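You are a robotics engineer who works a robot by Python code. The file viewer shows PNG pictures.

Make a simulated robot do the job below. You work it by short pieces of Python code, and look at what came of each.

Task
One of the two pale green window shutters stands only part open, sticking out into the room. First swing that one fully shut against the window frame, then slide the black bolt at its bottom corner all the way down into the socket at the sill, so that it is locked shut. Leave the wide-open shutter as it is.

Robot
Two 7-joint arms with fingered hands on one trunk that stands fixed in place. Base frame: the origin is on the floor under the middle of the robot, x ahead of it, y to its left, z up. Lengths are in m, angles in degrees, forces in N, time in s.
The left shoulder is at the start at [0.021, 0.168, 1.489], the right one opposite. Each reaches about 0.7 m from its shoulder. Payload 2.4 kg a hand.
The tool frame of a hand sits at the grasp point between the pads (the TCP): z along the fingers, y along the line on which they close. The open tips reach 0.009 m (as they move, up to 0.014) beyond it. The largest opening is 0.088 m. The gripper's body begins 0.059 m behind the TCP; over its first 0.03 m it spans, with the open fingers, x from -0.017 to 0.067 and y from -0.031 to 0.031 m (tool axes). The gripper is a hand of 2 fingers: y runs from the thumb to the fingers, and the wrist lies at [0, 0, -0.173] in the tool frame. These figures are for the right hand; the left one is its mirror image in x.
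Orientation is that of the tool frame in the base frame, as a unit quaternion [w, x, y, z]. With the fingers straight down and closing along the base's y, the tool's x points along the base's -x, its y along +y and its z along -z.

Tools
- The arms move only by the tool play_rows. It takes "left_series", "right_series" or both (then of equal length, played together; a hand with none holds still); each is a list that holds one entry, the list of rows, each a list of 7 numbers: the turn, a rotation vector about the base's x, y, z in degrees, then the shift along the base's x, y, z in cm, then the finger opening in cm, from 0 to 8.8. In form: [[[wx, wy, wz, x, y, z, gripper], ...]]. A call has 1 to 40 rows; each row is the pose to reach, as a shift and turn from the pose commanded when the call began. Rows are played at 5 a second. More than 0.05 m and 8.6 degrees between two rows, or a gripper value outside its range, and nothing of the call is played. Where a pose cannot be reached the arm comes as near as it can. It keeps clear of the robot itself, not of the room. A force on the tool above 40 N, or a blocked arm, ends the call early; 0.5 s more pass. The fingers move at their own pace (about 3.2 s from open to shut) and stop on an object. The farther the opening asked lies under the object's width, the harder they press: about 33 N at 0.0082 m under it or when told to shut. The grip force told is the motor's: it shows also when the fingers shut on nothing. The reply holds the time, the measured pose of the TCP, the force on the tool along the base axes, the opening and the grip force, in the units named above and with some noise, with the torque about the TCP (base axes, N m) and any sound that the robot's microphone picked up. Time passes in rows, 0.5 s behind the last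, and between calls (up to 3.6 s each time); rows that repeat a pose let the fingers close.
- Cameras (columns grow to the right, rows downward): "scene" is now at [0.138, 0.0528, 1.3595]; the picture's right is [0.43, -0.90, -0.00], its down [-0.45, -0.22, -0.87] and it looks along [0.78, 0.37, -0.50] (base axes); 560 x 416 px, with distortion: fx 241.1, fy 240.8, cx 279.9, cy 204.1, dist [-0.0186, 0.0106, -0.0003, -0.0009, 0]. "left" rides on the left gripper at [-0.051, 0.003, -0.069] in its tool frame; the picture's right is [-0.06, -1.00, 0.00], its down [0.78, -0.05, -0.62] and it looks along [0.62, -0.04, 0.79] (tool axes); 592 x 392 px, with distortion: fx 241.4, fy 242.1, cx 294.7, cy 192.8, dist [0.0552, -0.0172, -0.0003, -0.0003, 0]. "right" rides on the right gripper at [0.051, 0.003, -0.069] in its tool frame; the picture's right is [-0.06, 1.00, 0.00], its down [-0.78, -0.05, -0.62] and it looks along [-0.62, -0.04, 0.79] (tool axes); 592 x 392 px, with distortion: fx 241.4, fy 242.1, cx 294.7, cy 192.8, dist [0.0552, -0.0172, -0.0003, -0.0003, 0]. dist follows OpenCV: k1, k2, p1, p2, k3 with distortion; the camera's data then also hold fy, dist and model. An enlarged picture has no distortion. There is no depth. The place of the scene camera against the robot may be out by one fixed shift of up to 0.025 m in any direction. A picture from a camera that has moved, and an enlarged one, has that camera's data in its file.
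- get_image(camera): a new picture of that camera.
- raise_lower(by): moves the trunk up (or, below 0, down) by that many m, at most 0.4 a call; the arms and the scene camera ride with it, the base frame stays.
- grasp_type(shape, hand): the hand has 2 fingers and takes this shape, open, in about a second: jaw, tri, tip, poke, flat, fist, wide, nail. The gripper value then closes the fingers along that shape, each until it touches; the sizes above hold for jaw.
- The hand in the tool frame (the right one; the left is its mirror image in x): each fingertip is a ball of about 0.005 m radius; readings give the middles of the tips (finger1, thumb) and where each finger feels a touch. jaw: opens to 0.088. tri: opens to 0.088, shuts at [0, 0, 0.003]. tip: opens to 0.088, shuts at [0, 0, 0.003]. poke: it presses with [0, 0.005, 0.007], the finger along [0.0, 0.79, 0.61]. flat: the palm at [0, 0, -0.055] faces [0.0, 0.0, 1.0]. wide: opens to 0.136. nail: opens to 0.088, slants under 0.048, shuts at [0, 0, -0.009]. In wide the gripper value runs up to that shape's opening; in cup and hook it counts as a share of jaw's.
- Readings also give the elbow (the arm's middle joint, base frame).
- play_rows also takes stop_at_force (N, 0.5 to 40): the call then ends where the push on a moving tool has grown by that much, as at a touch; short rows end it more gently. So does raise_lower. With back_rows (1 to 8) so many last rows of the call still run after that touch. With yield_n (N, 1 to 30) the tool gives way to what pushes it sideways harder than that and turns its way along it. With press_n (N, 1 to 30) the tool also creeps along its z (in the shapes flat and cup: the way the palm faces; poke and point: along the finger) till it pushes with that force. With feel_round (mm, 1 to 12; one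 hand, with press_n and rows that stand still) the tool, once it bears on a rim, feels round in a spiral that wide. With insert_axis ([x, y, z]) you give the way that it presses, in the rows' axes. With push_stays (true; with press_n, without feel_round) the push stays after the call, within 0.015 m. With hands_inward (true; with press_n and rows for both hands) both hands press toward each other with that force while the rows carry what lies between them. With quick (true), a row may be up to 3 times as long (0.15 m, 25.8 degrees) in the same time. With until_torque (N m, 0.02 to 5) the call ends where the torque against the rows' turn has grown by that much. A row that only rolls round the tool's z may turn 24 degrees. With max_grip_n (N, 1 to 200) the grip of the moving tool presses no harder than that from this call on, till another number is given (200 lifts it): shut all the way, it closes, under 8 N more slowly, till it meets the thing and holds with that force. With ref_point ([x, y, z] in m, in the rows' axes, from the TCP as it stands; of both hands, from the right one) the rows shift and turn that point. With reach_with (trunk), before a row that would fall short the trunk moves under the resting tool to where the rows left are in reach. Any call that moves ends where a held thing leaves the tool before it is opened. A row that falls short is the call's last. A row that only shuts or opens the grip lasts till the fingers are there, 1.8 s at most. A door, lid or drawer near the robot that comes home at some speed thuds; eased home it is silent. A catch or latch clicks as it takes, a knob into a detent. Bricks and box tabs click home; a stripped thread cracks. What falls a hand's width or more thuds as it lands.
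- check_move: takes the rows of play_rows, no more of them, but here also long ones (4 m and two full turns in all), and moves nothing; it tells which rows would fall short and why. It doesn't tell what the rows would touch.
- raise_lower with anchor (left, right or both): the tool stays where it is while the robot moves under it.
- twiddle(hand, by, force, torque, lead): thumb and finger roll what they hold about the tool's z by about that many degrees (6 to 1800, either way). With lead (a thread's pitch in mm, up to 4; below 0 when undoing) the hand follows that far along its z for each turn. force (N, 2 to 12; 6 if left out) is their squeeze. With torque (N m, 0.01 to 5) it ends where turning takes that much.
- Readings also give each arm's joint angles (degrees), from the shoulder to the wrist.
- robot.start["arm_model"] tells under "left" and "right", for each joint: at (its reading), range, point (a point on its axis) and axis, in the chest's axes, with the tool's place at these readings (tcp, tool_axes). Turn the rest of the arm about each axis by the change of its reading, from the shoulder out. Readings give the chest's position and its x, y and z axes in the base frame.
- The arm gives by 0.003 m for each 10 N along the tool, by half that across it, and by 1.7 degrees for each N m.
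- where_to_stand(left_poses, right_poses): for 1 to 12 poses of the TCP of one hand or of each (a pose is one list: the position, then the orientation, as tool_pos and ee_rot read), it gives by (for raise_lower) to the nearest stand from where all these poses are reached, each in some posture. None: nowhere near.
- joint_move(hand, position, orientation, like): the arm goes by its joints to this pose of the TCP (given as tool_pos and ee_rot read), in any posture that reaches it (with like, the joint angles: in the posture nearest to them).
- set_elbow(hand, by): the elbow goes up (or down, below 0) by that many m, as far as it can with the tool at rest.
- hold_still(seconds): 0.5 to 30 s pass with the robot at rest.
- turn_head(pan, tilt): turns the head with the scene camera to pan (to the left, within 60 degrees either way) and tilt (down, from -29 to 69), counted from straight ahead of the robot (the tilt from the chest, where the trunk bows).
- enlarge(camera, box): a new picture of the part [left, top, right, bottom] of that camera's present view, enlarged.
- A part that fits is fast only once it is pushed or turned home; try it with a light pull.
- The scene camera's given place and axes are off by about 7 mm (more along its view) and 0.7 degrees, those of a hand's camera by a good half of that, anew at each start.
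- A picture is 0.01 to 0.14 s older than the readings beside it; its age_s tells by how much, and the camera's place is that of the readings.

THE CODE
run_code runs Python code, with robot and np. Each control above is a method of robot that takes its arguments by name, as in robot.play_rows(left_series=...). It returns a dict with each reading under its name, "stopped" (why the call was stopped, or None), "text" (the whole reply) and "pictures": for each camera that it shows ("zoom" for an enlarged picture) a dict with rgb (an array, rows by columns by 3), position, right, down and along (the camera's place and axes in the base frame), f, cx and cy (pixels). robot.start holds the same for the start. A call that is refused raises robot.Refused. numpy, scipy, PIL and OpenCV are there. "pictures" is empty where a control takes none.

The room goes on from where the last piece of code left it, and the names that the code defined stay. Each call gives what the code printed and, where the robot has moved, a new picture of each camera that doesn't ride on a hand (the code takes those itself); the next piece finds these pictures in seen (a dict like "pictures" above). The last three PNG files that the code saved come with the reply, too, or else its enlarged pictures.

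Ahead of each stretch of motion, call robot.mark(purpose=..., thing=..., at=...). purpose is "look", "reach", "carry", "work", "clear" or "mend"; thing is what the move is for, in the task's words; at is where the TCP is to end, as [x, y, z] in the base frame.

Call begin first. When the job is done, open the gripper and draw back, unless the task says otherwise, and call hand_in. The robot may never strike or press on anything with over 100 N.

Request:
begin()

```text
The code runs in /workdir/runs/start0.
time: 0.0
left_tool_pos: [0.3618, 0.2841, 1.4007]
left_ee_rot: [-0.002, 0.0, 1.0, -0.001]
left_ft_force: [-0.2, -0.2, 0.4]
left_moment: [0.0, -0.01, -0.03]
left_finger_gap: 0.0878
left_grasp_force: 0.1
left_shape: jaw
left_fingertips: [[0.0002, 0.0499, 0.0024], [0.0002, -0.0504, 0.0029]]
left_joint angles: [75.5, 63.6, -52.4, 103.5, -90.9, 115.1, -52.4]
left_elbow: [0.1597, 0.4, 1.4689]
right_tool_pos: [0.3552, -0.0517, 1.5236]
right_ee_rot: [0.0, 0.001, 1.0, 0.0]
right_ft_force: [0.4, -0.5, 0.2]
right_moment: [0.01, 0.0, 0.02]
right_finger_gap: 0.0878
right_grasp_force: 0.1
right_shape: jaw
right_fingertips: [[0.0003, 0.0485, 0.0044], [0.0, -0.0499, 0.0028]]
right_joint angles: [110.1, 24.8, -72.1, 89.9, 109.9, -115.2, -17.3]
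right_elbow: [0.2577, -0.2582, 1.5849]
trunk travel left (down, up): [-0.717, 0.133]
chest position: [0.0063, 0.0015, 1.4883]
chest axes: [[1.0, 0.0, -0.0052], [0.0, 1.0, -0.001], [0.0052, 0.001, 1.0]]
head pan, tilt: [25.6, 29.9]
at 0 s; pictures: scene
```

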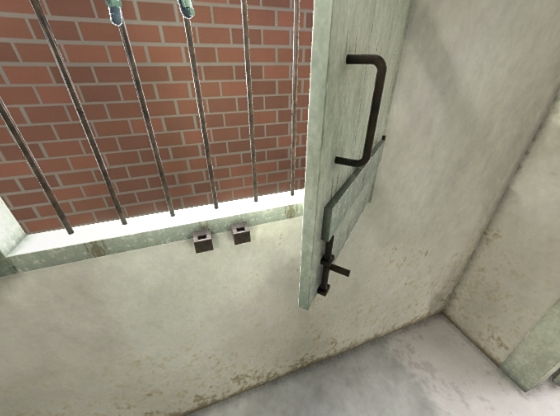

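```python
import json
from PIL import Image
s=robot.start
print(s.keys())
print(s['arm_model'])
for k,v in s['pictures'].items():
    print(k,{a:b for a,b in v.items() if a!='rgb'})
def save(p,name,scale=2):
    im=Image.fromarray(p['rgb'].astype(np.uint8)); im=im.resize((int(im.width*scale),int(im.height*scale)),Image.LANCZOS); im.save(name)
P0={}
for c in ['scene','left','right']:
    r=robot.get_image(camera=c); P0[c]=r['pictures'][c]; save(P0[c],c+'0.png')
    print(c,{a:b for a,b in P0[c].items() if a!='rgb'})
```

```text
dict_keys(['stopped', 'text', 'time', 'left_tool_pos', 'left_ee_rot', 'left_ft_force', 'left_moment', 'left_finger_gap', 'left_grasp_force', 'left_shape', 'left_fingertips', 'left_joint angles', 'left_elbow', 'right_tool_pos', 'right_ee_rot', 'right_ft_force', 'right_moment', 'right_finger_gap', 'right_grasp_force', 'right_shape', 'right_fingertips', 'right_joint angles', 'right_elbow', 'trunk travel left (down, up)', 'chest position', 'chest axes', 'head pan, tilt', 'pictures', 'arm_model'])
{'left': {'at': [75.5, 63.57, -52.41, 103.51, -90.91, 115.13, -52.43], 'range': [[-66.0, 170.0], [-23.0, 147.0], [-147.0, 147.0], [2.0, 144.0], [-164.0, 164.0], [-115.0, 115.0], [-172.0, 172.0]], 'point': [[0.0152, 0.1022, 0.0005], [0.0152, 0.1663, 0.0006], [0.0502, 0.239, -0.0083], [0.1549, 0.3988, -0.0176], [0.2288, 0.3763, 0.0165], [0.3501, 0.2826, 0.0893], [0.3505, 0.2826, 0.0344]], 'axis': [[0.0, -1.0, -0.001], [0.2473, -0.001, 0.9689], [-0.4313, -0.8956, 0.1092], [0.3334, -0.2706, -0.9031], [-0.7145, 0.5525, -0.4293], [0.6098, 0.7926, 0.0052], [-0.0072, -0.001, 1.0]], 'slides': [False, False, False, False, False, False, False], 'tcp': [0.3514, 0.2827, -0.0837], 'tool_axes': [[-1.0, 0.0, -0.0072], [0.0, 1.0, 0.001], [0.0072, 0.001, -1.0]]}, 'right': {'at':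 [110.13, 24.76, -72.08, 89.93, 109.9, -115.16, -17.33], 'range': [[-66.0, 170.0], [-23.0, 147.0], [-147.0, 147.0], [2.0, 144.0], [-164.0, 164.0], [-115.0, 115.0], [-172.0, 172.0]], 'point': [[0.0152, -0.1052, 0.0003], [0.0152, -0.1693, 0.0002], [0.0843, -0.2033, 0.0258], [0.2528, -0.2589, 0.0971], [0.2976, -0.2015, 0.14], [0.3431, -0.055, 0.2126], [0.3435, -0.055, 0.1576]], 'axis': [[0.0, -1.0, -0.001], [0.3472, 0.0009, -0.9378], [0.8516, -0.4191, 0.3149], [-0.4512, -0.2803, 0.8472], [0.2679, 0.8631, 0.4282], [0.954, -0.2997, 0.0072], [0.008, 0.0012, -1.0]], 'slides': [False, False, False, False, False, False, False], 'tcp': [0.3445, -0.0548, 0.0396], 'tool_axes': [[-1.0, 0.002, -0.008], [0.002, 1.0, 0.0012], [0.008, 0.0012, -1.0]]}}
scene {'position': array([0.138 , 0.0528, 1.3595]), 'right': array([ 4.313e-01, -9.022e-01, -5.000e-04]), 'down': array([-0.4525, -0.2159, -0.8652]), 'along': array([ 0.7805,  0.3734, -0.5014]), 'f': 241.1, 'cx': 279.9, 'cy': 204.1, 'fy': 240.8, 'dist': array([-0.0186,  0.0106, -0.0003, -0.0009,  0.    ]), 'model': 'radial', 'age_s': 0.104}
right {'position': array([ 0.304 , -0.0497,  1.5931]), 'right': array([6.310e-02, 9.981e-01, 2.000e-04]), 'down': array([ 0.7832, -0.0497,  0.6198]), 'along': array([ 0.6186, -0.0389, -0.7848]), 'f': 241.4, 'cx': 294.7, 'cy': 192.8, 'fy': 242.1, 'dist': array([ 0.0552, -0.0172, -0.0003, -0.0003,  0.    ]), 'model': 'radial', 'age_s': 0.105}
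left {'position': array([0.4124, 0.2889, 1.4689]), 'right': array([ 6.200e-02, -9.981e-01,  6.000e-04]), 'down': array([-0.7838, -0.0483,  0.6191]), 'along': array([-0.618 , -0.0389, -0.7852]), 'f': 241.4, 'cx': 294.7, 'cy': 192.8, 'fy': 242.1, 'dist': array([ 0.0552, -0.0172, -0.0003, -0.0003,  0.    ]), 'model': 'radial', 'age_s': 0.095}
scene {'position': array([0.138 , 0.0528, 1.3595]), 'right': array([ 4.313e-01, -9.022e-01, -5.000e-04]), 'down': array([-0.4525, -0.2159, -0.8652]), 'along': array([ 0.7805,  0.3734, -0.5014]), 'f': 241.1, 'cx': 279.9, 'cy': 204.1, 'fy': 240.8, 'dist': array([-0.0186,  0.0106, -0.0003, -0.0009,  0.    ]), 'model': 'radial', 'age_s': 0.104}
left {'position': array([0.4124, 0.2889, 1.4689]), 'right': array([ 6.200e-02, -9.981e-01,  6.000e-04]), 'down': array([-0.7838, -0.0483,  0.6191]), 'along': array([-0.618 , -0.0389, -0.7852]), 'f': 241.4, 'cx': 294.7, 'cy': 192.8, 'fy': 242.1, 'dist': array([ 0.0552, -0.0172, -0.0003, -0.0003,  0.    ]), 'model': 'radial', 'age_s': 0.095}
right {'position': array([ 0.304 , -0.0497,  1.5931]), 'right': array([6.310e-02, 9.981e-01, 2.000e-04]), 'down': array([ 0.7832, -0.0497,  0.6198]), 'along': array([ 0.6186, -0.0389, -0.7848]), 'f': 241.4, 'cx': 294.7, 'cy': 192.8, 'fy': 242.1, 'dist': array([ 0.0552, -0.0172, -0.0003, -0.0003,  0.    ]), 'model': 'radial', 'age_s': 0.105}
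at 0 s; pictures: scene0.png, left0.png, right0.png
```

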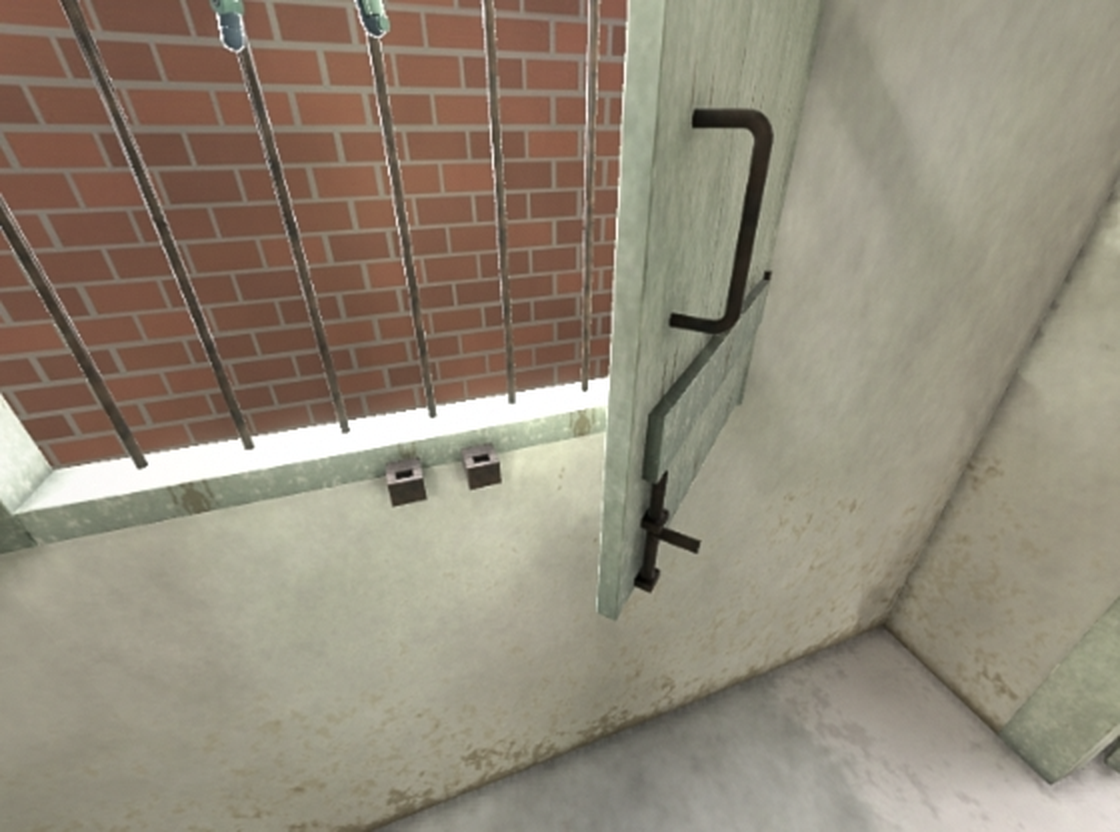

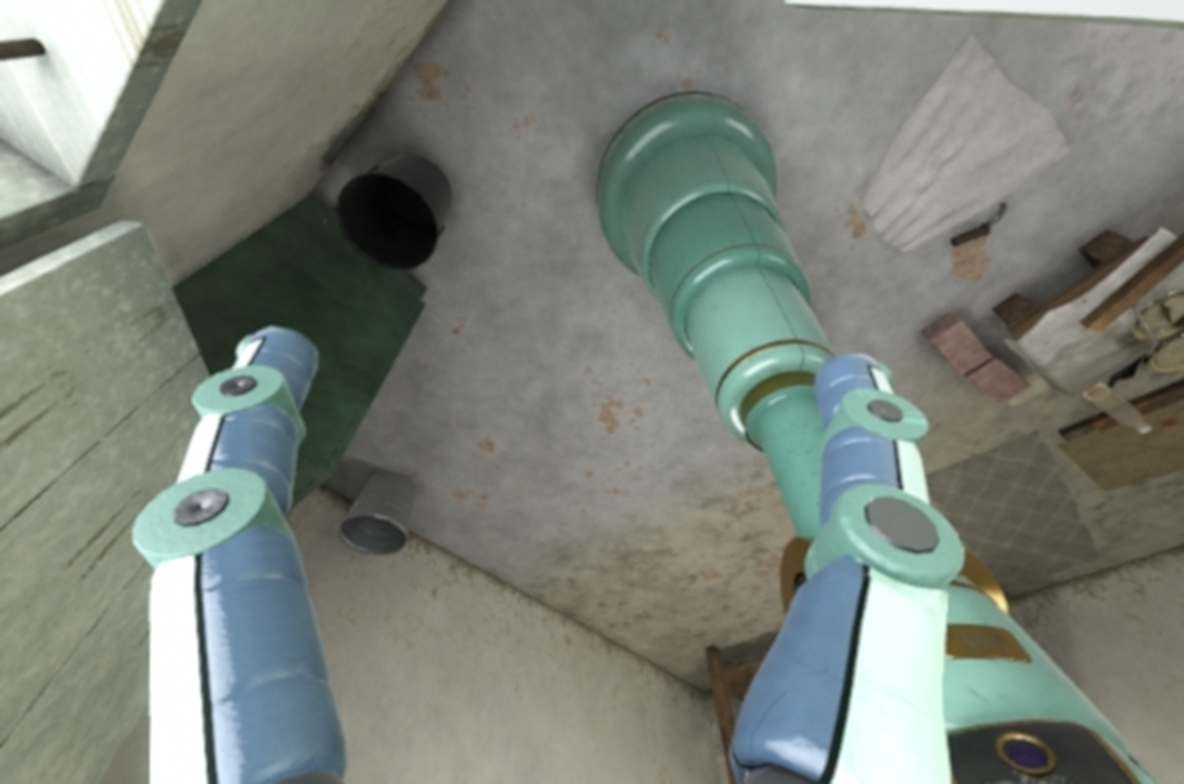

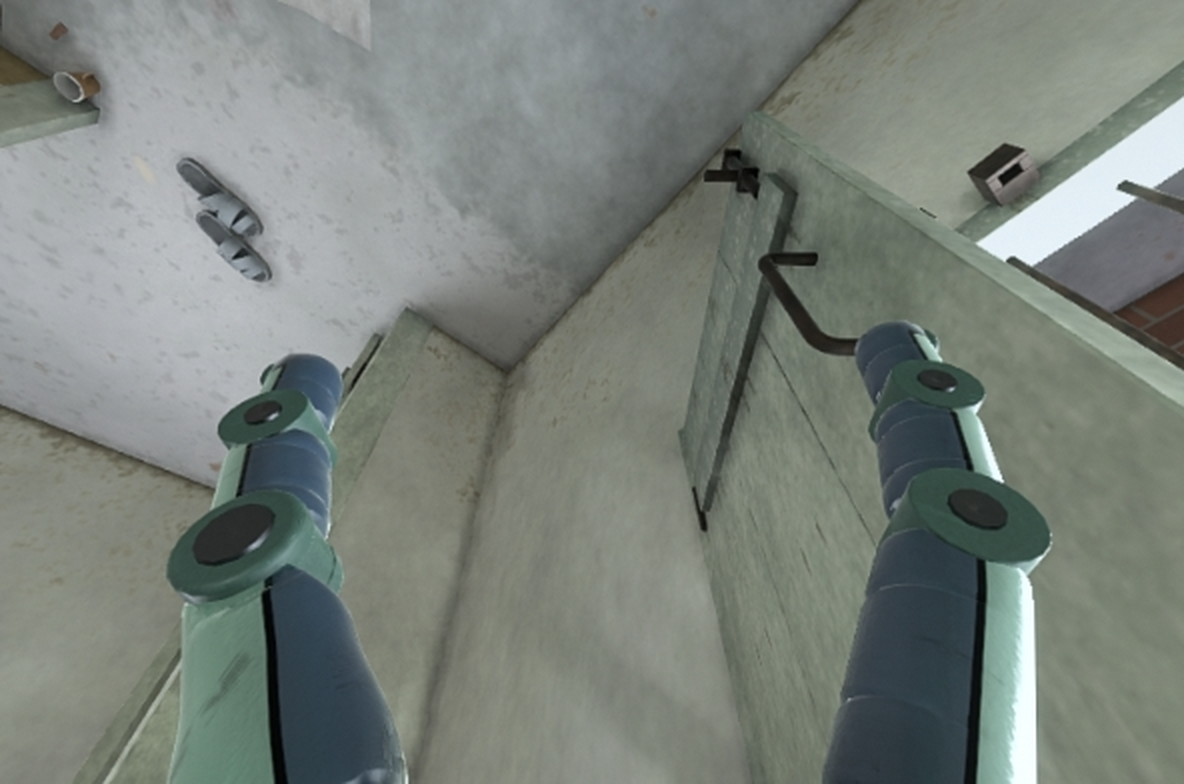

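```python
Z={}
def zoom(cam,box,name):
    r=robot.enlarge(camera=cam,box=box); p=r['pictures']['zoom']; Z[name]=p
    print(name,p['rgb'].shape,{a:b for a,b in p.items() if a!='rgb'})
    save(p,name+'.png',1.0 if p['rgb'].shape[1]>800 else 2)
    return p
zoom('scene',[285,225,375,315],'sb')
zoom('right',[340,45,420,125],'rb')
zoom('scene',[180,195,270,275],'ss')
```

```text
sb (414, 560, 3) {'position': array([0.138 , 0.0528, 1.3595]), 'right': array([ 4.313e-01, -9.022e-01, -5.000e-04]), 'down': array([-0.4525, -0.2159, -0.8652]), 'along': array([ 0.7805,  0.3734, -0.5014]), 'f': 1097.5, 'cx': 50.2, 'cy': -95.2, 'age_s': 0.104}
rb (393, 592, 3) {'position': array([ 0.304 , -0.0497,  1.5931]), 'right': array([6.310e-02, 9.981e-01, 2.000e-04]), 'down': array([ 0.7832, -0.0497,  0.6198]), 'along': array([ 0.6186, -0.0389, -0.7848]), 'f': 1213.3, 'cx': -125.5, 'cy': 726.4, 'age_s': 0.105}
ss (414, 560, 3) {'position': array([0.138 , 0.0528, 1.3595]), 'right': array([ 4.313e-01, -9.022e-01, -5.000e-04]), 'down': array([-0.4525, -0.2159, -0.8652]), 'along': array([ 0.7805,  0.3734, -0.5014]), 'f': 1241.4, 'cx': 563.3, 'cy': 46.8, 'age_s': 0.104}
at 0 s; pictures: sb.png, rb.png, ss.png
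```

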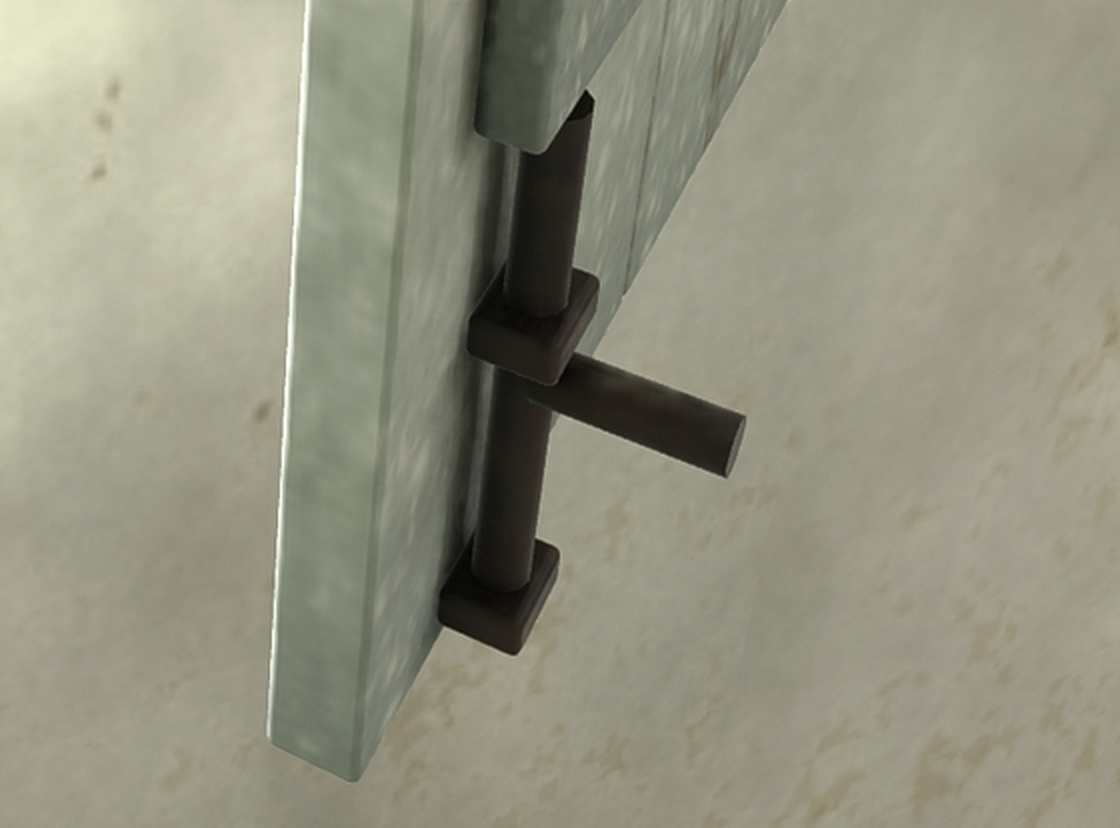

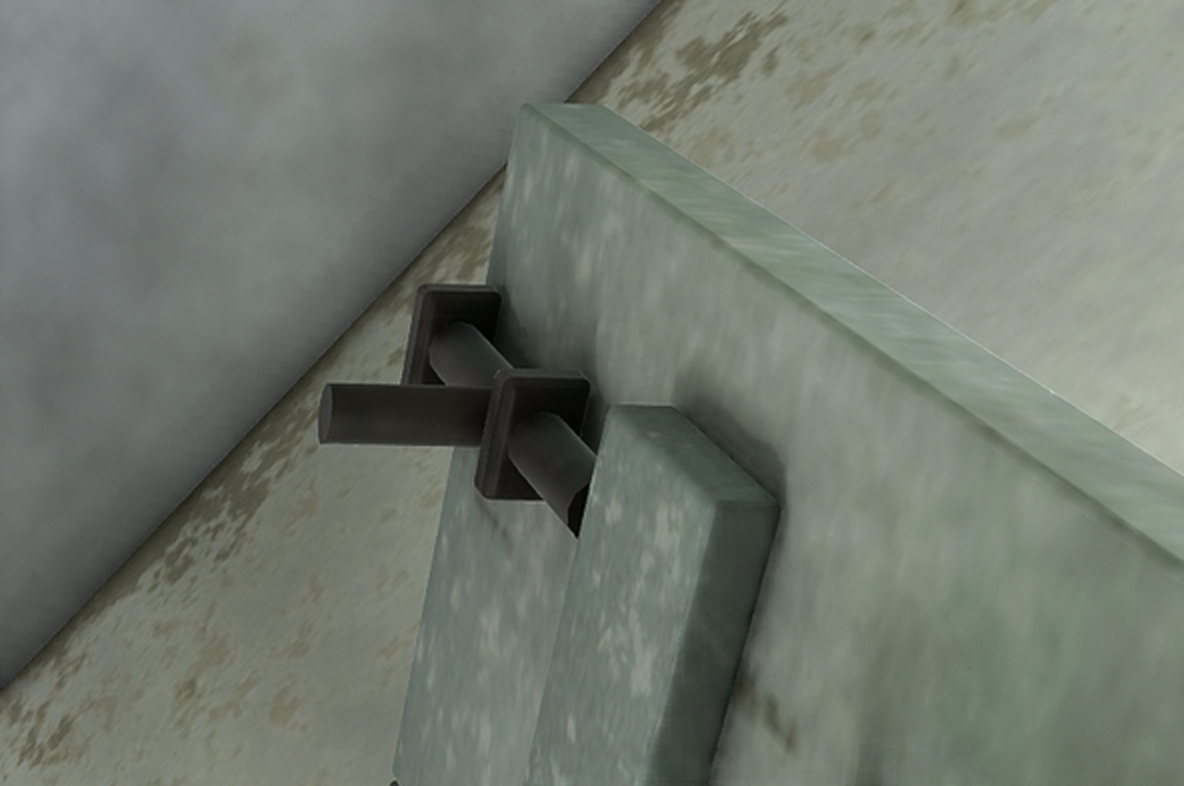

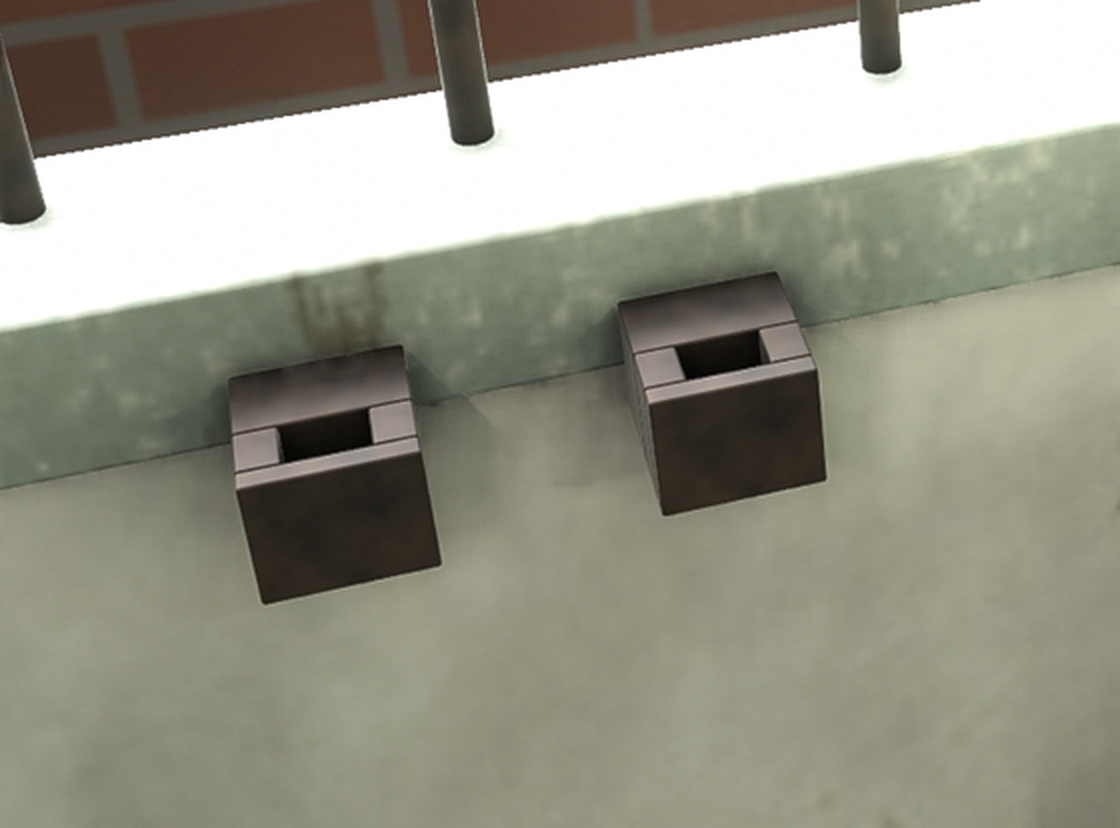

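```python
zoom('right',[465,55,545,125],'rs')
zoom('right',[330,115,450,280],'rh')
zoom('scene',[300,40,420,215],'sh')
```

```text
rs (393, 592, 3) {'position': array([ 0.304 , -0.0497,  1.5931]), 'right': array([6.310e-02, 9.981e-01, 2.000e-04]), 'down': array([ 0.7832, -0.0497,  0.6198]), 'along': array([ 0.6186, -0.0389, -0.7848]), 'f': 1392.5, 'cx': -875.2, 'cy': 767.5, 'age_s': 0.105}
rh (393, 592, 3) {'position': array([ 0.304 , -0.0497,  1.5931]), 'right': array([6.310e-02, 9.981e-01, 2.000e-04]), 'down': array([ 0.7832, -0.0497,  0.6198]), 'along': array([ 0.6186, -0.0389, -0.7848]), 'f': 580.0, 'cx': 70.7, 'cy': 185.1, 'age_s': 0.105}
sh (414, 560, 3) {'position': array([0.138 , 0.0528, 1.3595]), 'right': array([ 4.313e-01, -9.022e-01, -5.000e-04]), 'down': array([-0.4525, -0.2159, -0.8652]), 'along': array([ 0.7805,  0.3734, -0.5014]), 'f': 564.2, 'cx': 90.7, 'cy': 387.8, 'age_s': 0.104}
at 0 s; pictures: rs.png, rh.png, sh.png
```

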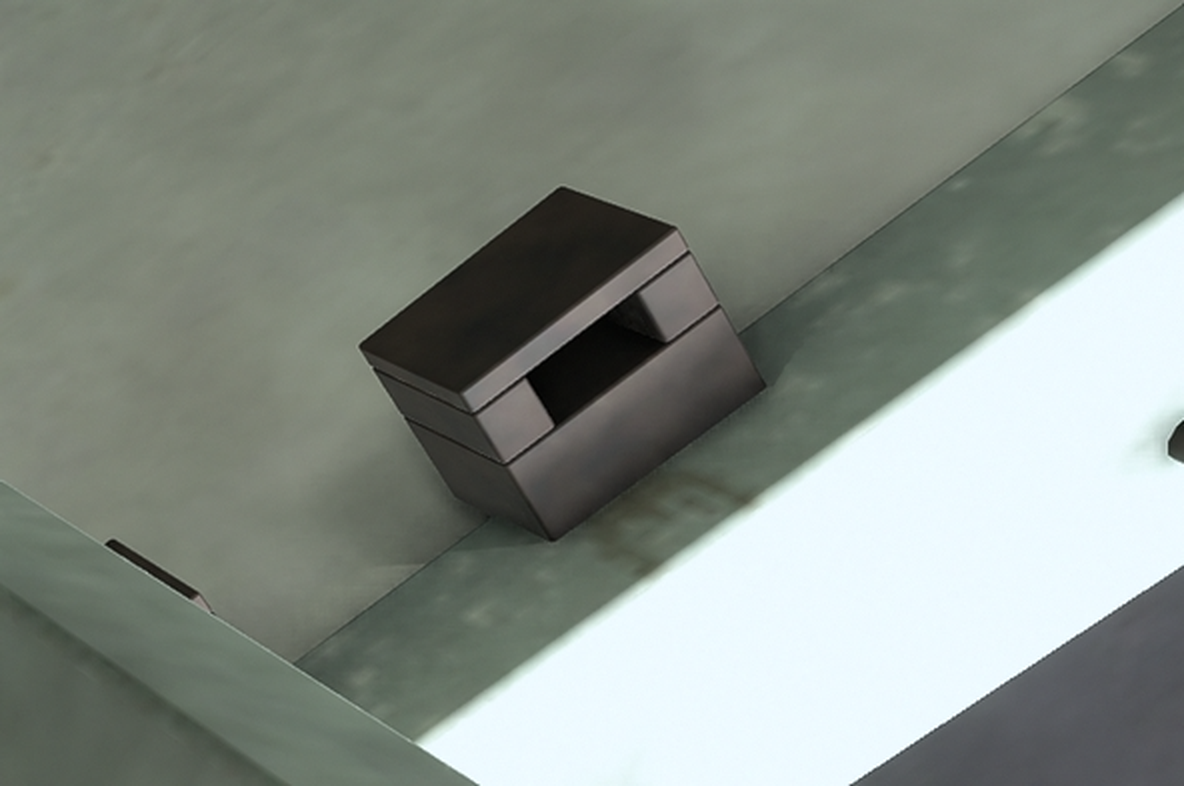

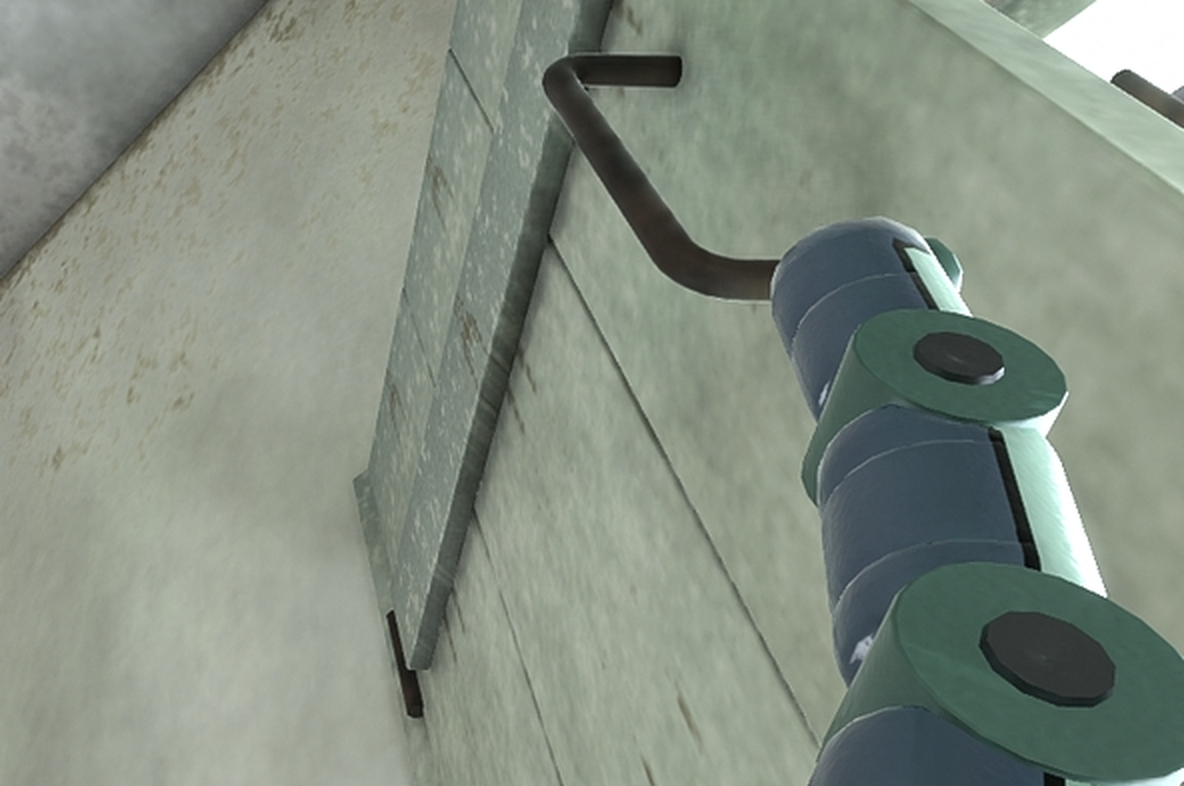

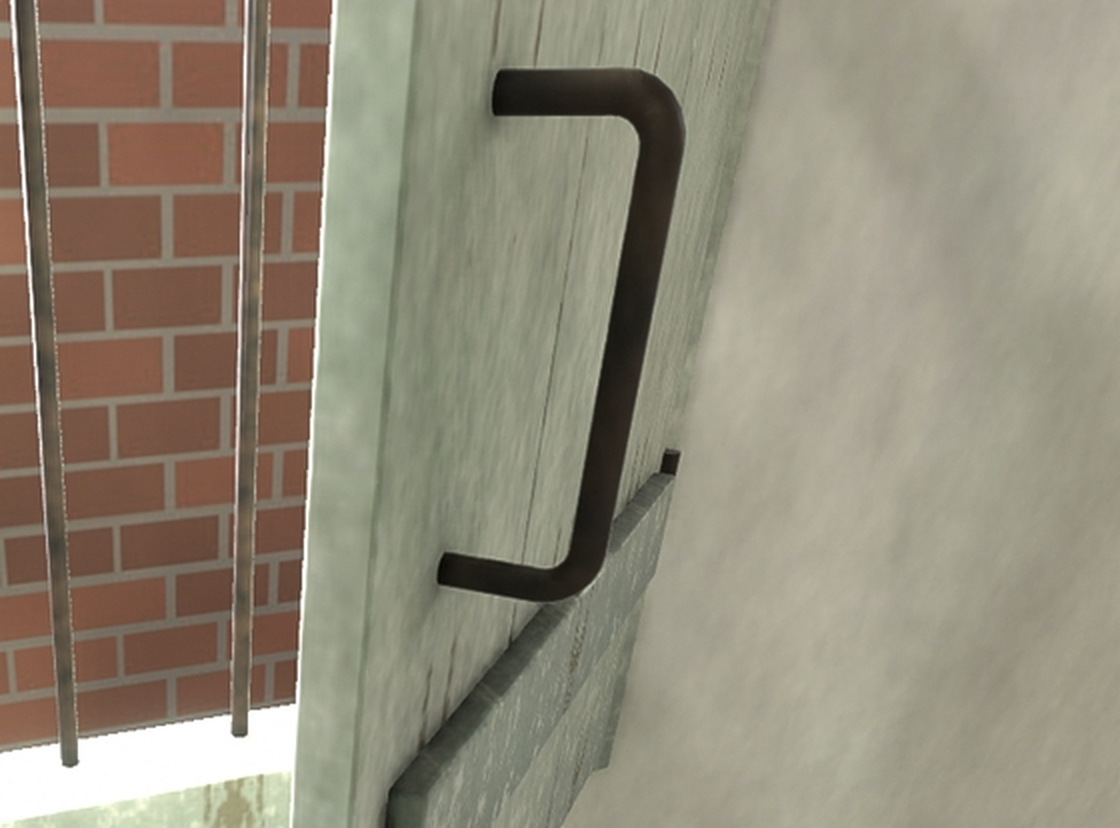

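```python
import cv2
np.set_printoptions(precision=4,suppress=True)
def ray(p,u,v,sc=2):
    u=(u+0.5)/sc-0.5; v=(v+0.5)/sc-0.5
    if 'dist' in p:
        K=np.array([[p['f'],0,p['cx']],[0,p.get('fy',p['f']),p['cy']],[0,0,1]])
        x,y=cv2.undistortPoints(np.array([[[u,v]]],float),K,np.array(p['dist']))[0,0]
    else: x=(u-p['cx'])/p['f']; y=(v-p['cy'])/p['f']
    d=x*p['right']+y*p['down']+p['along']
    return np.array(p['position']),d/np.linalg.norm(d)
def tri(*rays):
    A=np.zeros((3,3));b=np.zeros(3)
    for o,d in rays:
        M=np.eye(3)-np.outer(d,d);A+=M;b+=M@o
    X=np.linalg.solve(A,b)
    return X,[round(float(np.linalg.norm(np.cross(X-o,d))),4) for o,d in rays]
def proj(p,X,sc=2):
    d=np.array(X)-p['position']; x=d@p['right']/(d@p['along']); y=d@p['down']/(d@p['along'])
    if 'dist' in p:
        k1,k2,p1,p2,k3=p['dist']; r2=x*x+y*y; f=1+k1*r2+k2*r2*r2
        x,y=x*f+2*p1*x*y+p2*(r2+2*x*x), y*f+p1*(r2+2*y*y)+2*p2*x*y
    return (np.array([p['cx']+p['f']*x,p['cy']+p.get('fy',p['f'])*y])+0.5)*sc-0.5
pairs={
'sTBL':(('ss',229,379),('rs',767,386)),'sTBR':(('ss',403,345),('rs',553,542)),
'sTFL':(('ss',238,490),('rs',677,227)),'sTFR':(('ss',420,451),('rs',462,394)),
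'sBFL':(('ss',263,604),('rs',562,186)),'sBFR':(('ss',441,565),('rs',359,348)),
's2BFL':(('ss',664,516),('rs',113,539)),
'cornF':(('sb',357,782),('rb',522,103)),'cornB':(('sb',268,738),('rb',603,104)),
'knob':(('sb',736,446),('rb',325,413)),'batL':(('sb',543,153),('rb',610,405)),
'hLow':(('sh',442,568),('rh',680,71)),'hinge':(('sh',672,452),('rh',416,714)),
'batFar':(('sh',675,476),('rh',411,668)),'frameBR':(('sh',608,767),('rh',354,481))}
X={}
for k,(a,b) in pairs.items():
    X[k],e=tri(ray(Z[a[0]],*a[1:]),ray(Z[b[0]],*b[1:])); print(k,X[k],e)
print('room corner',tri(ray(P0['scene'],886,624),ray(P0['right'],507,372)))
def onz(r,z):
    o,d=r; return o+d*(z-o[2])/d[2]
print(onz(ray(P0['scene'],886,624),0),onz(ray(P0['scene'],372,829),0))
print(onz(ray(P0['right'],507,372),0),onz(ray(P0['right'],860,2),0))
print(onz(ray(P0['left'],447,2),0),onz(ray(P0['left'],320,175),0))
```

```text
sTBL [0.5173 0.4938 0.9608] [0.0053, 0.0053]
sTBR [0.5497 0.4626 0.9603] [0.0052, 0.0052]
sTFL [0.4826 0.4586 0.961 ] [0.0053, 0.0053]
sTFR [0.5153 0.4285 0.96  ] [0.0053, 0.0053]
sBFL [0.4832 0.4596 0.9227] [0.0054, 0.0054]
sBFR [0.5166 0.4297 0.9207] [0.0053, 0.0053]
s2BFL [0.558  0.3879 0.9212] [0.0051, 0.0051]
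cornF [0.4176 0.1253 0.9651] [0.0045, 0.0045]
cornB [0.4188 0.1444 0.9657] [0.0052, 0.0052]
knob [0.4608 0.0694 1.0439] [0.0045, 0.0045]
batL [0.4425 0.1086 1.1143] [0.0049, 0.0049]
hLow [0.4715 0.1193 1.2393] [0.0049, 0.0049]
hinge [0.8961 0.0789 1.1832] [0.0042, 0.0042]
batFar [0.8582 0.0734 1.1786] [0.0038, 0.0038]
frameBR [0.94   0.0788 0.9394] [0.0034, 0.0034]
room corner (array([ 1.4641, -0.4639,  0.0005]), [0.0007, 0.0007])
[ 1.4643 -0.4647  0.    ] [0.3672 0.6319 0.    ]
[ 1.4649 -0.4635  0.    ] [0.3708 0.6318 0.    ]
[0.3748 0.6205 0.    ] [-0.0328  1.0265  0.    ]
at 0 s; pictures: none, as the robot has not moved
```

```python
from scipy.spatial.transform import Rotation as Rot
def q2R(q): return Rot.from_quat([q[1],q[2],q[3],q[0]]).as_matrix()
def R2q(R):
    q=Rot.from_matrix(R).as_quat(); return [float(q[3]),float(q[0]),float(q[1]),float(q[2])]
p=zoom('scene',[95,0,205,60],'sf')
for t in s['left_fingertips']:
    T=np.array(s['left_tool_pos'])+q2R(s['left_ee_rot'])@np.array(t); print(T,proj(p,T))
zoom('left',[0,0,130,160],'lf')
zoom('scene',[0,180,90,290],'sl')
```

```text
sf (414, 560, 3) {'position': array([0.138 , 0.0528, 1.3595]), 'right': array([ 0.4313, -0.9022, -0.0005]), 'down': array([-0.4525, -0.2159, -0.8652]), 'along': array([ 0.7805,  0.3734, -0.5014]), 'f': 1219.9, 'cx': 940.4, 'cy': 1090.5, 'age_s': 0.104}
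[0.3616 0.334  1.3982] [406.0168 348.9351]
[0.3616 0.2337 1.3979] [1149.9338  282.0889]
lf (393, 592, 3) {'position': array([0.4124, 0.2889, 1.4689]), 'right': array([ 0.062 , -0.9981,  0.0006]), 'down': array([-0.7838, -0.0483,  0.6191]), 'along': array([-0.618 , -0.0389, -0.7852]), 'f': 616.4, 'cx': 749.5, 'cy': 472.1, 'age_s': 0.095}
sl (414, 560, 3) {'position': array([0.138 , 0.0528, 1.3595]), 'right': array([ 0.4313, -0.9022, -0.0005]), 'down': array([-0.4525, -0.2159, -0.8652]), 'along': array([ 0.7805,  0.3734, -0.5014]), 'f': 899.7, 'cx': 1088.9, 'cy': 90.3, 'age_s': 0.104}
at 0 s; pictures: sf.png, lf.png, sl.png
```

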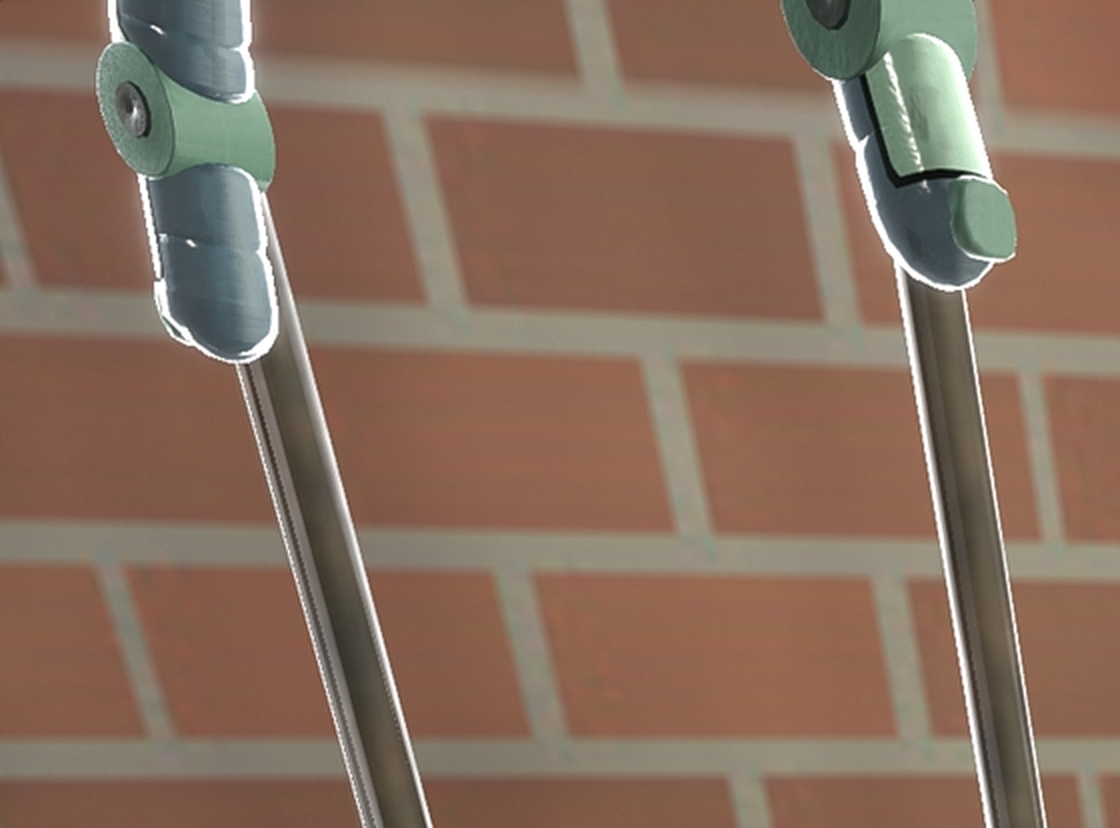

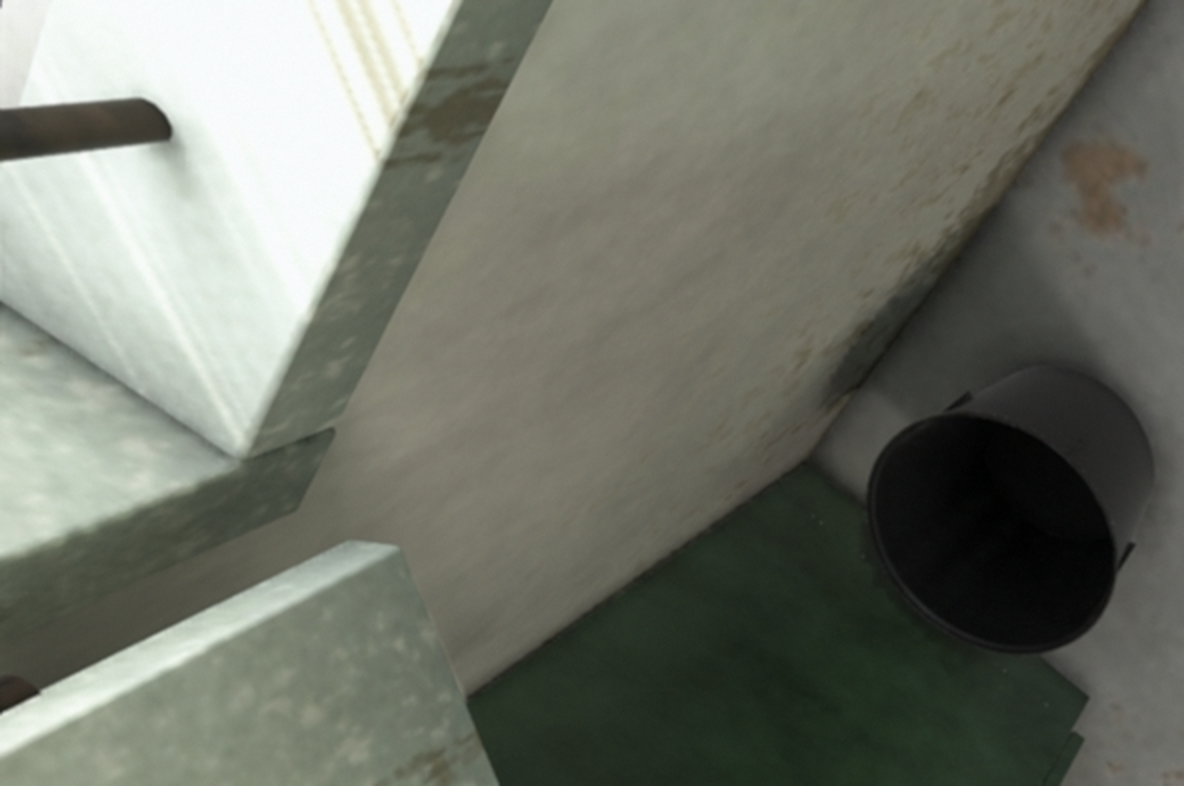

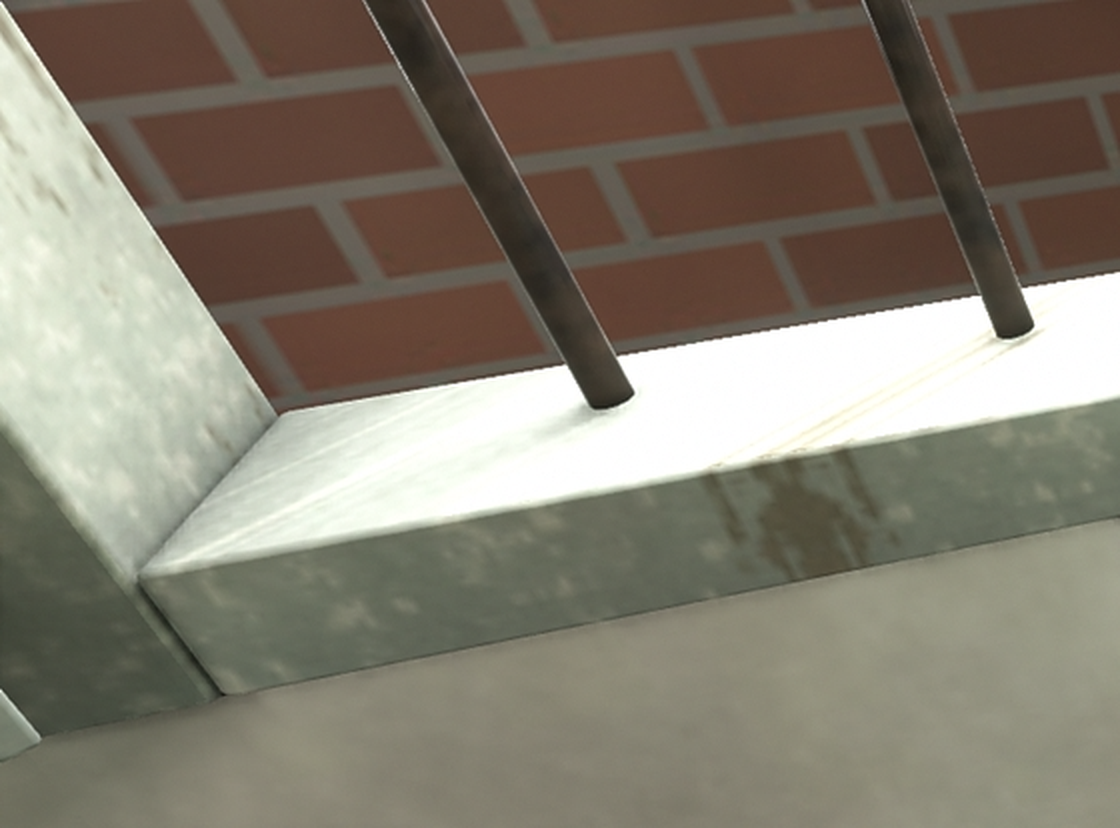

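```python
from scipy.optimize import least_squares
camof=lambda n:{'s':'scene','r':'right','l':'left'}[n[0]]
Z['s0']=P0['scene'];Z['r0']=P0['right'];Z['l0']=P0['left']
pairs['room']=(('s0',886,624),('r0',507,372))
pairs['sillL']=(('sl',137,579),('lf',242,458))
pairs['sillLB']=(('sl',223,696),('lf',336,426))
pairs['bar1']=(('sl',612,398),('lf',150,120))
tips=[(np.array(s['left_tool_pos'])+q2R(s['left_ee_rot'])@np.array(t),uv) for t,uv in zip(s['left_fingertips'],[(228,315),(942,236)])]
print([proj(P0['right'],np.array(s['right_tool_pos'])+q2R(s['right_ee_rot'])@np.array(t)) for t in s['right_fingertips']])
print([proj(P0['left'],np.array(s['left_tool_pos'])+q2R(s['left_ee_rot'])@np.array(t)) for t in s['left_fingertips']])
def corr(p,c,prm):
    i=['scene','right','left'].index(c)*6
    B=np.array([p['right'],p['down'],p['along']]).T
    q=dict(p); q['position']=p['position']+B@prm[i:i+3]
    B2=B@Rot.from_rotvec(prm[i+3:i+6]).as_matrix()
    q['right'],q['down'],q['along']=B2.T
    return q
def solveX(prm):
    X={};res=[]
    for k,obs in pairs.items():
        rs=[ray(corr(Z[o[0]],camof(o[0]),prm),*o[1:]) for o in obs]
        X[k],_=tri(*rs)
        for o,d in rs: res+=list(np.cross(X[k]-o,d)/np.linalg.norm(X[k]-o)/(0.003 if k=='room' else 0.0012))
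    return X,res
def F(v):
    prm=v[:18]; ang,dw,df=v[18:21]
    X,res=solveX(prm)
    n=np.array([np.cos(ang),np.sin(ang),0])
    for T,uv in tips:
        o,d=ray(corr(Z['sf'],'scene',prm),*uv); res+=list(np.cross(T-o,d)/0.001)
    res.append(X['room'][2]/0.02)
    for nme,uv in [('s0',(886,624)),('s0',(372,829)),('r0',(507,372)),('r0',(860,2)),('lf',(1143,2))]:
        res.append((onz(ray(corr(Z[nme],camof(nme),prm),*uv),0)@n-dw)/0.005)
    for k in ['sTBL','sTBR','sillL','sillLB','frameBR']: res.append((X[k]@n-df)/0.003)
    res.append((X['sillLB'][2]-X['frameBR'][2])/0.003)
    res.append((dw-df)/0.01)
    res+=list(prm/np.array([.015]*3+[.009]*3+[.003]*3+[.005]*3+[.003]*3+[.005]*3))
    return np.array(res)
v0=np.r_[np.zeros(18),np.pi/4,.707,.707]
sol=least_squares(F,v0); prm=sol.x[:18]
print(sol.cost,prm.reshape(3,6),np.degrees(sol.x[18]),sol.x[19:])
X,_=solveX(prm)
for k in X: print(k,X[k])
```

```text
[array([867.25  , 340.2223]), array([326.3971, 374.0382])]
[array([312.0594, 350.6623]), array([875.0924, 377.9899])]
5.913622253311294 [[ 0.0183 -0.0003  0.0041 -0.0029 -0.0052 -0.0022]
 [-0.0021 -0.0004  0.0024 -0.0004 -0.0008 -0.0003]
 [ 0.0007 -0.0018 -0.0008  0.0014  0.0001  0.0035]] 45.226453092470535 [0.7023 0.7031]
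sTBL [0.5164 0.4768 0.9675]
sTBR [0.5478 0.4457 0.9677]
sTFL [0.4822 0.4416 0.9684]
sTFR [0.5138 0.4116 0.9682]
sBFL [0.4826 0.4425 0.9309]
sBFR [0.5148 0.4126 0.9299]
s2BFL [0.5548 0.3712 0.9312]
cornF [0.4145 0.1124 0.9828]
cornB [0.4159 0.1309 0.9827]
knob [0.4566 0.0592 1.0571]
batL [0.4395 0.0971 1.124 ]
hLow [0.4692 0.1083 1.2431]
hinge [0.8906 0.0712 1.1844]
batFar [0.8525 0.0655 1.1803]
frameBR [0.9311 0.0707 0.9464]
room [ 1.4501 -0.4625  0.0202]
sillL [0.2449 0.7477 0.9928]
sillLB [0.244  0.7471 0.9465]
bar1 [0.353  0.7136 0.9964]
at 0 s; pictures: none, as the robot has not moved
```

```python
def cr(n,u,v): return ray(corr(Z[n],camof(n),prm),u,v)
def onplane(r,P,N):
    o,d=r; return o+d*((P-o)@N)/(d@N)
H=X['hinge'].copy();H[2]=0
t0=X['batL']-X['batFar'];t0[2]=0;t0/=np.linalg.norm(t0)
n0=np.array([t0[1],-t0[0],0])
print('t0',t0,np.degrees(np.arctan2(t0[1],t0[0])),n0)
loc=lambda P:np.array([(P-H)@t0,(P-H)@n0,P[2]])
for k in ['cornF','cornB','knob','batL','batFar','hLow']: print(k,loc(X[k]))
for nm,uv in [('upbase',(497,93)),('bar top',(660,160)),('bar low',(593,520)),('barL',(612,320)),('barR',(650,320))]:
    P=onplane(cr('sh',*uv),X['hLow'],t0);print(nm,P,loc(P))
for nm,uv in [('bar',(578,112)),('bar',(660,230))]:
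    P=onplane(cr('rh',*uv),X['hLow'],t0);print(nm,P,loc(P))
for nm,a,b in [('upper guide top outer near',(556,346),(499,371)),('upper guide top outer far',(598,277),(477,496)),('lower guide top outer near',(519,622),(420,286))]:
    P,e=tri(cr('sb',*a),cr('rb',*b));print(nm,loc(P),e)
ang=sol.x[18]; nW=np.array([np.cos(ang),np.sin(ang),0]); tW=np.array([-nW[1],nW[0],0])
locW=lambda P:np.array([(P-H)@tW,(P-H)@nW,P[2]])
for uv in [(677,346),(758,330),(684,380),(765,363),(619,303),(777,271),(650,403),(816,367)]:
    print(uv,locW(onz(cr('ss',*uv),0.968)))
def Rtool(az,pitch,roll=0):
    a,p=np.radians(az),np.radians(pitch)
    z=np.array([np.cos(a)*np.cos(p),np.sin(a)*np.cos(p),-np.sin(p)]); y=np.array([-np.sin(a),np.cos(a),0]); x=np.cross(y,z)
    return np.array([x,y,z]).T@Rot.from_euler('z',roll,degrees=True).as_matrix()
print(Rtool(0,90))
```

```text
t0 [-0.9971  0.0761  0.    ] 175.6334557702654 [0.0761 0.9971 0.    ]
cornF [0.4779 0.0048 0.9828]
cornB [0.4779 0.0235 0.9827]
knob [ 0.4318 -0.045   1.0571]
batL [ 0.4517 -0.0085  1.124 ]
batFar [ 0.0376 -0.0085  1.1803]
hLow [0.423  0.0049 1.2431]
upbase [0.4692 0.1085 1.3628] [0.423  0.0051 1.3628]
bar top [0.4661 0.0682 1.3491] [ 0.423  -0.0352  1.3491]
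bar low [0.4661 0.0682 1.2637] [ 0.423  -0.0353  1.2637]
barL [0.4665 0.0725 1.314 ] [ 0.423  -0.0309  1.314 ]
barR [0.4658 0.0636 1.3147] [ 0.423  -0.0399  1.3147]
bar [0.4661 0.0674 1.2734] [ 0.423  -0.0361  1.2734]
bar [0.4661 0.0684 1.3401] [ 0.423  -0.0351  1.3401]
upper guide top outer near [ 0.4455 -0.0148  1.0774] [0.0015, 0.0015]
upper guide top outer far [ 0.4202 -0.0138  1.0737] [0.001, 0.001]
lower guide top outer near [ 0.4447 -0.0147  1.0039] [0.0013, 0.0013]
(677, 346) [ 0.4385 -0.0006  0.968 ]
(758, 330) [ 0.4167 -0.0006  0.968 ]
(684, 380) [ 0.4396 -0.0161  0.968 ]
(765, 363) [ 0.4181 -0.0158  0.968 ]
(619, 303) [0.4498 0.0244 0.968 ]
(777, 271) [0.4059 0.0252 0.968 ]
(650, 403) [ 0.4496 -0.023   0.968 ]
(816, 367) [ 0.4059 -0.022   0.968 ]
[[-1.  0.  0.]
 [ 0.  1.  0.]
 [-0.  0. -1.]]
at 0 s; pictures: none, as the robot has not moved
```

```python
from scipy.spatial.transform import Slerp
from scipy.interpolate import PchipInterpolator, CubicSpline
cmdP=np.array(s['left_tool_pos']); cmdR=q2R(s['left_ee_rot'])
def rows_from(poses,P0_=None,R0_=None):
    P0_=cmdP if P0_ is None else P0_; R0_=cmdR if R0_ is None else R0_
    return [[*map(float,np.degrees(Rot.from_matrix(R@R0_.T).as_rotvec())),*map(float,(P-P0_)*100),float(g)] for P,R,g in poses]
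def shut(th,r,nn,z):
    a=np.radians(th); t=np.array([np.cos(a),np.sin(a),0]); n=np.array([t[1],-t[0],0])
    return H+r*t+nn*n+np.array([0,0,z])
TH0=175.63; TH1=135.23
for az,pit in [(5,20),(15,20),(25,20),(10,35),(20,35),(30,35)]:
    Rg=Rtool(az,pit); G=shut(TH0,.423,-.0355,1.295)
    poses=[(np.array([.365,.17,1.33]),Rtool(az/2,50),5),(G-0.09*Rg[:,2],Rg,3.2),(G,Rg,3.2)]
    for f in [.25,.5,.75,1]:
        poses.append((shut(TH0+(TH1-TH0)*f,.423,-.0355,1.295),Rtool(az,pit),1))
    r=robot.check_move(left_series=[rows_from(poses)])
    print(az,pit,r['text'])
print(r.keys())
```

```text
5 20 left hand would fall short: row 4, 5, 6, 7 (row 4: joint 3, 5 at its end (1 is at the shoulder); short by 0.057 m and 0.0 degrees; another posture of the arm reaches the last pose; with reach_with the robot looks for a place from which the rows are in reach)
left fingertips at the last pose, as now bent (base frame): [[0.561, 0.393, 1.295], [0.57, 0.294, 1.295]]
15 20 left hand would fall short: row 5, 6, 7 (row 5: joint 3, 5 at its end (1 is at the shoulder); short by 0.058 m and 0.0 degrees; another posture of the arm reaches the last pose; with reach_with the robot looks for a place from which the rows are in reach)
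left fingertips at the last pose, as now bent (base frame): [[0.552, 0.392, 1.295], [0.578, 0.296, 1.295]]
25 20 left hand would fall short: row 6, 7 (row 6: joint 3, 5 at its end (1 is at the shoulder); short by 0.038 m and 0.0 degrees; another posture of the arm reaches the last pose; with reach_with the robot looks for a place from which the rows are in reach)
left fingertips at the last pose, as now bent (base frame): [[0.544, 0.389, 1.295], [0.586, 0.3, 1.295]]
10 35 every row is in reach
left fingertips at the last pose, as now bent (base frame): [[0.556, 0.393, 1.294], [0.574, 0.295, 1.294]]
20 35 every row is in reach
left fingertips at the last pose, as now bent (base frame): [[0.548, 0.391, 1.294], [0.582, 0.298, 1.294]]
30 35 every row is in reach
left fingertips at the last pose, as now bent (base frame): [[0.54, 0.387, 1.294], [0.59, 0.302, 1.294]]
dict_keys(['stopped', 'text', 'every row is in reach', 'left fingertips at the last pose, as now bent (base frame)', 'pictures'])
at 0 s; pictures: scene
```

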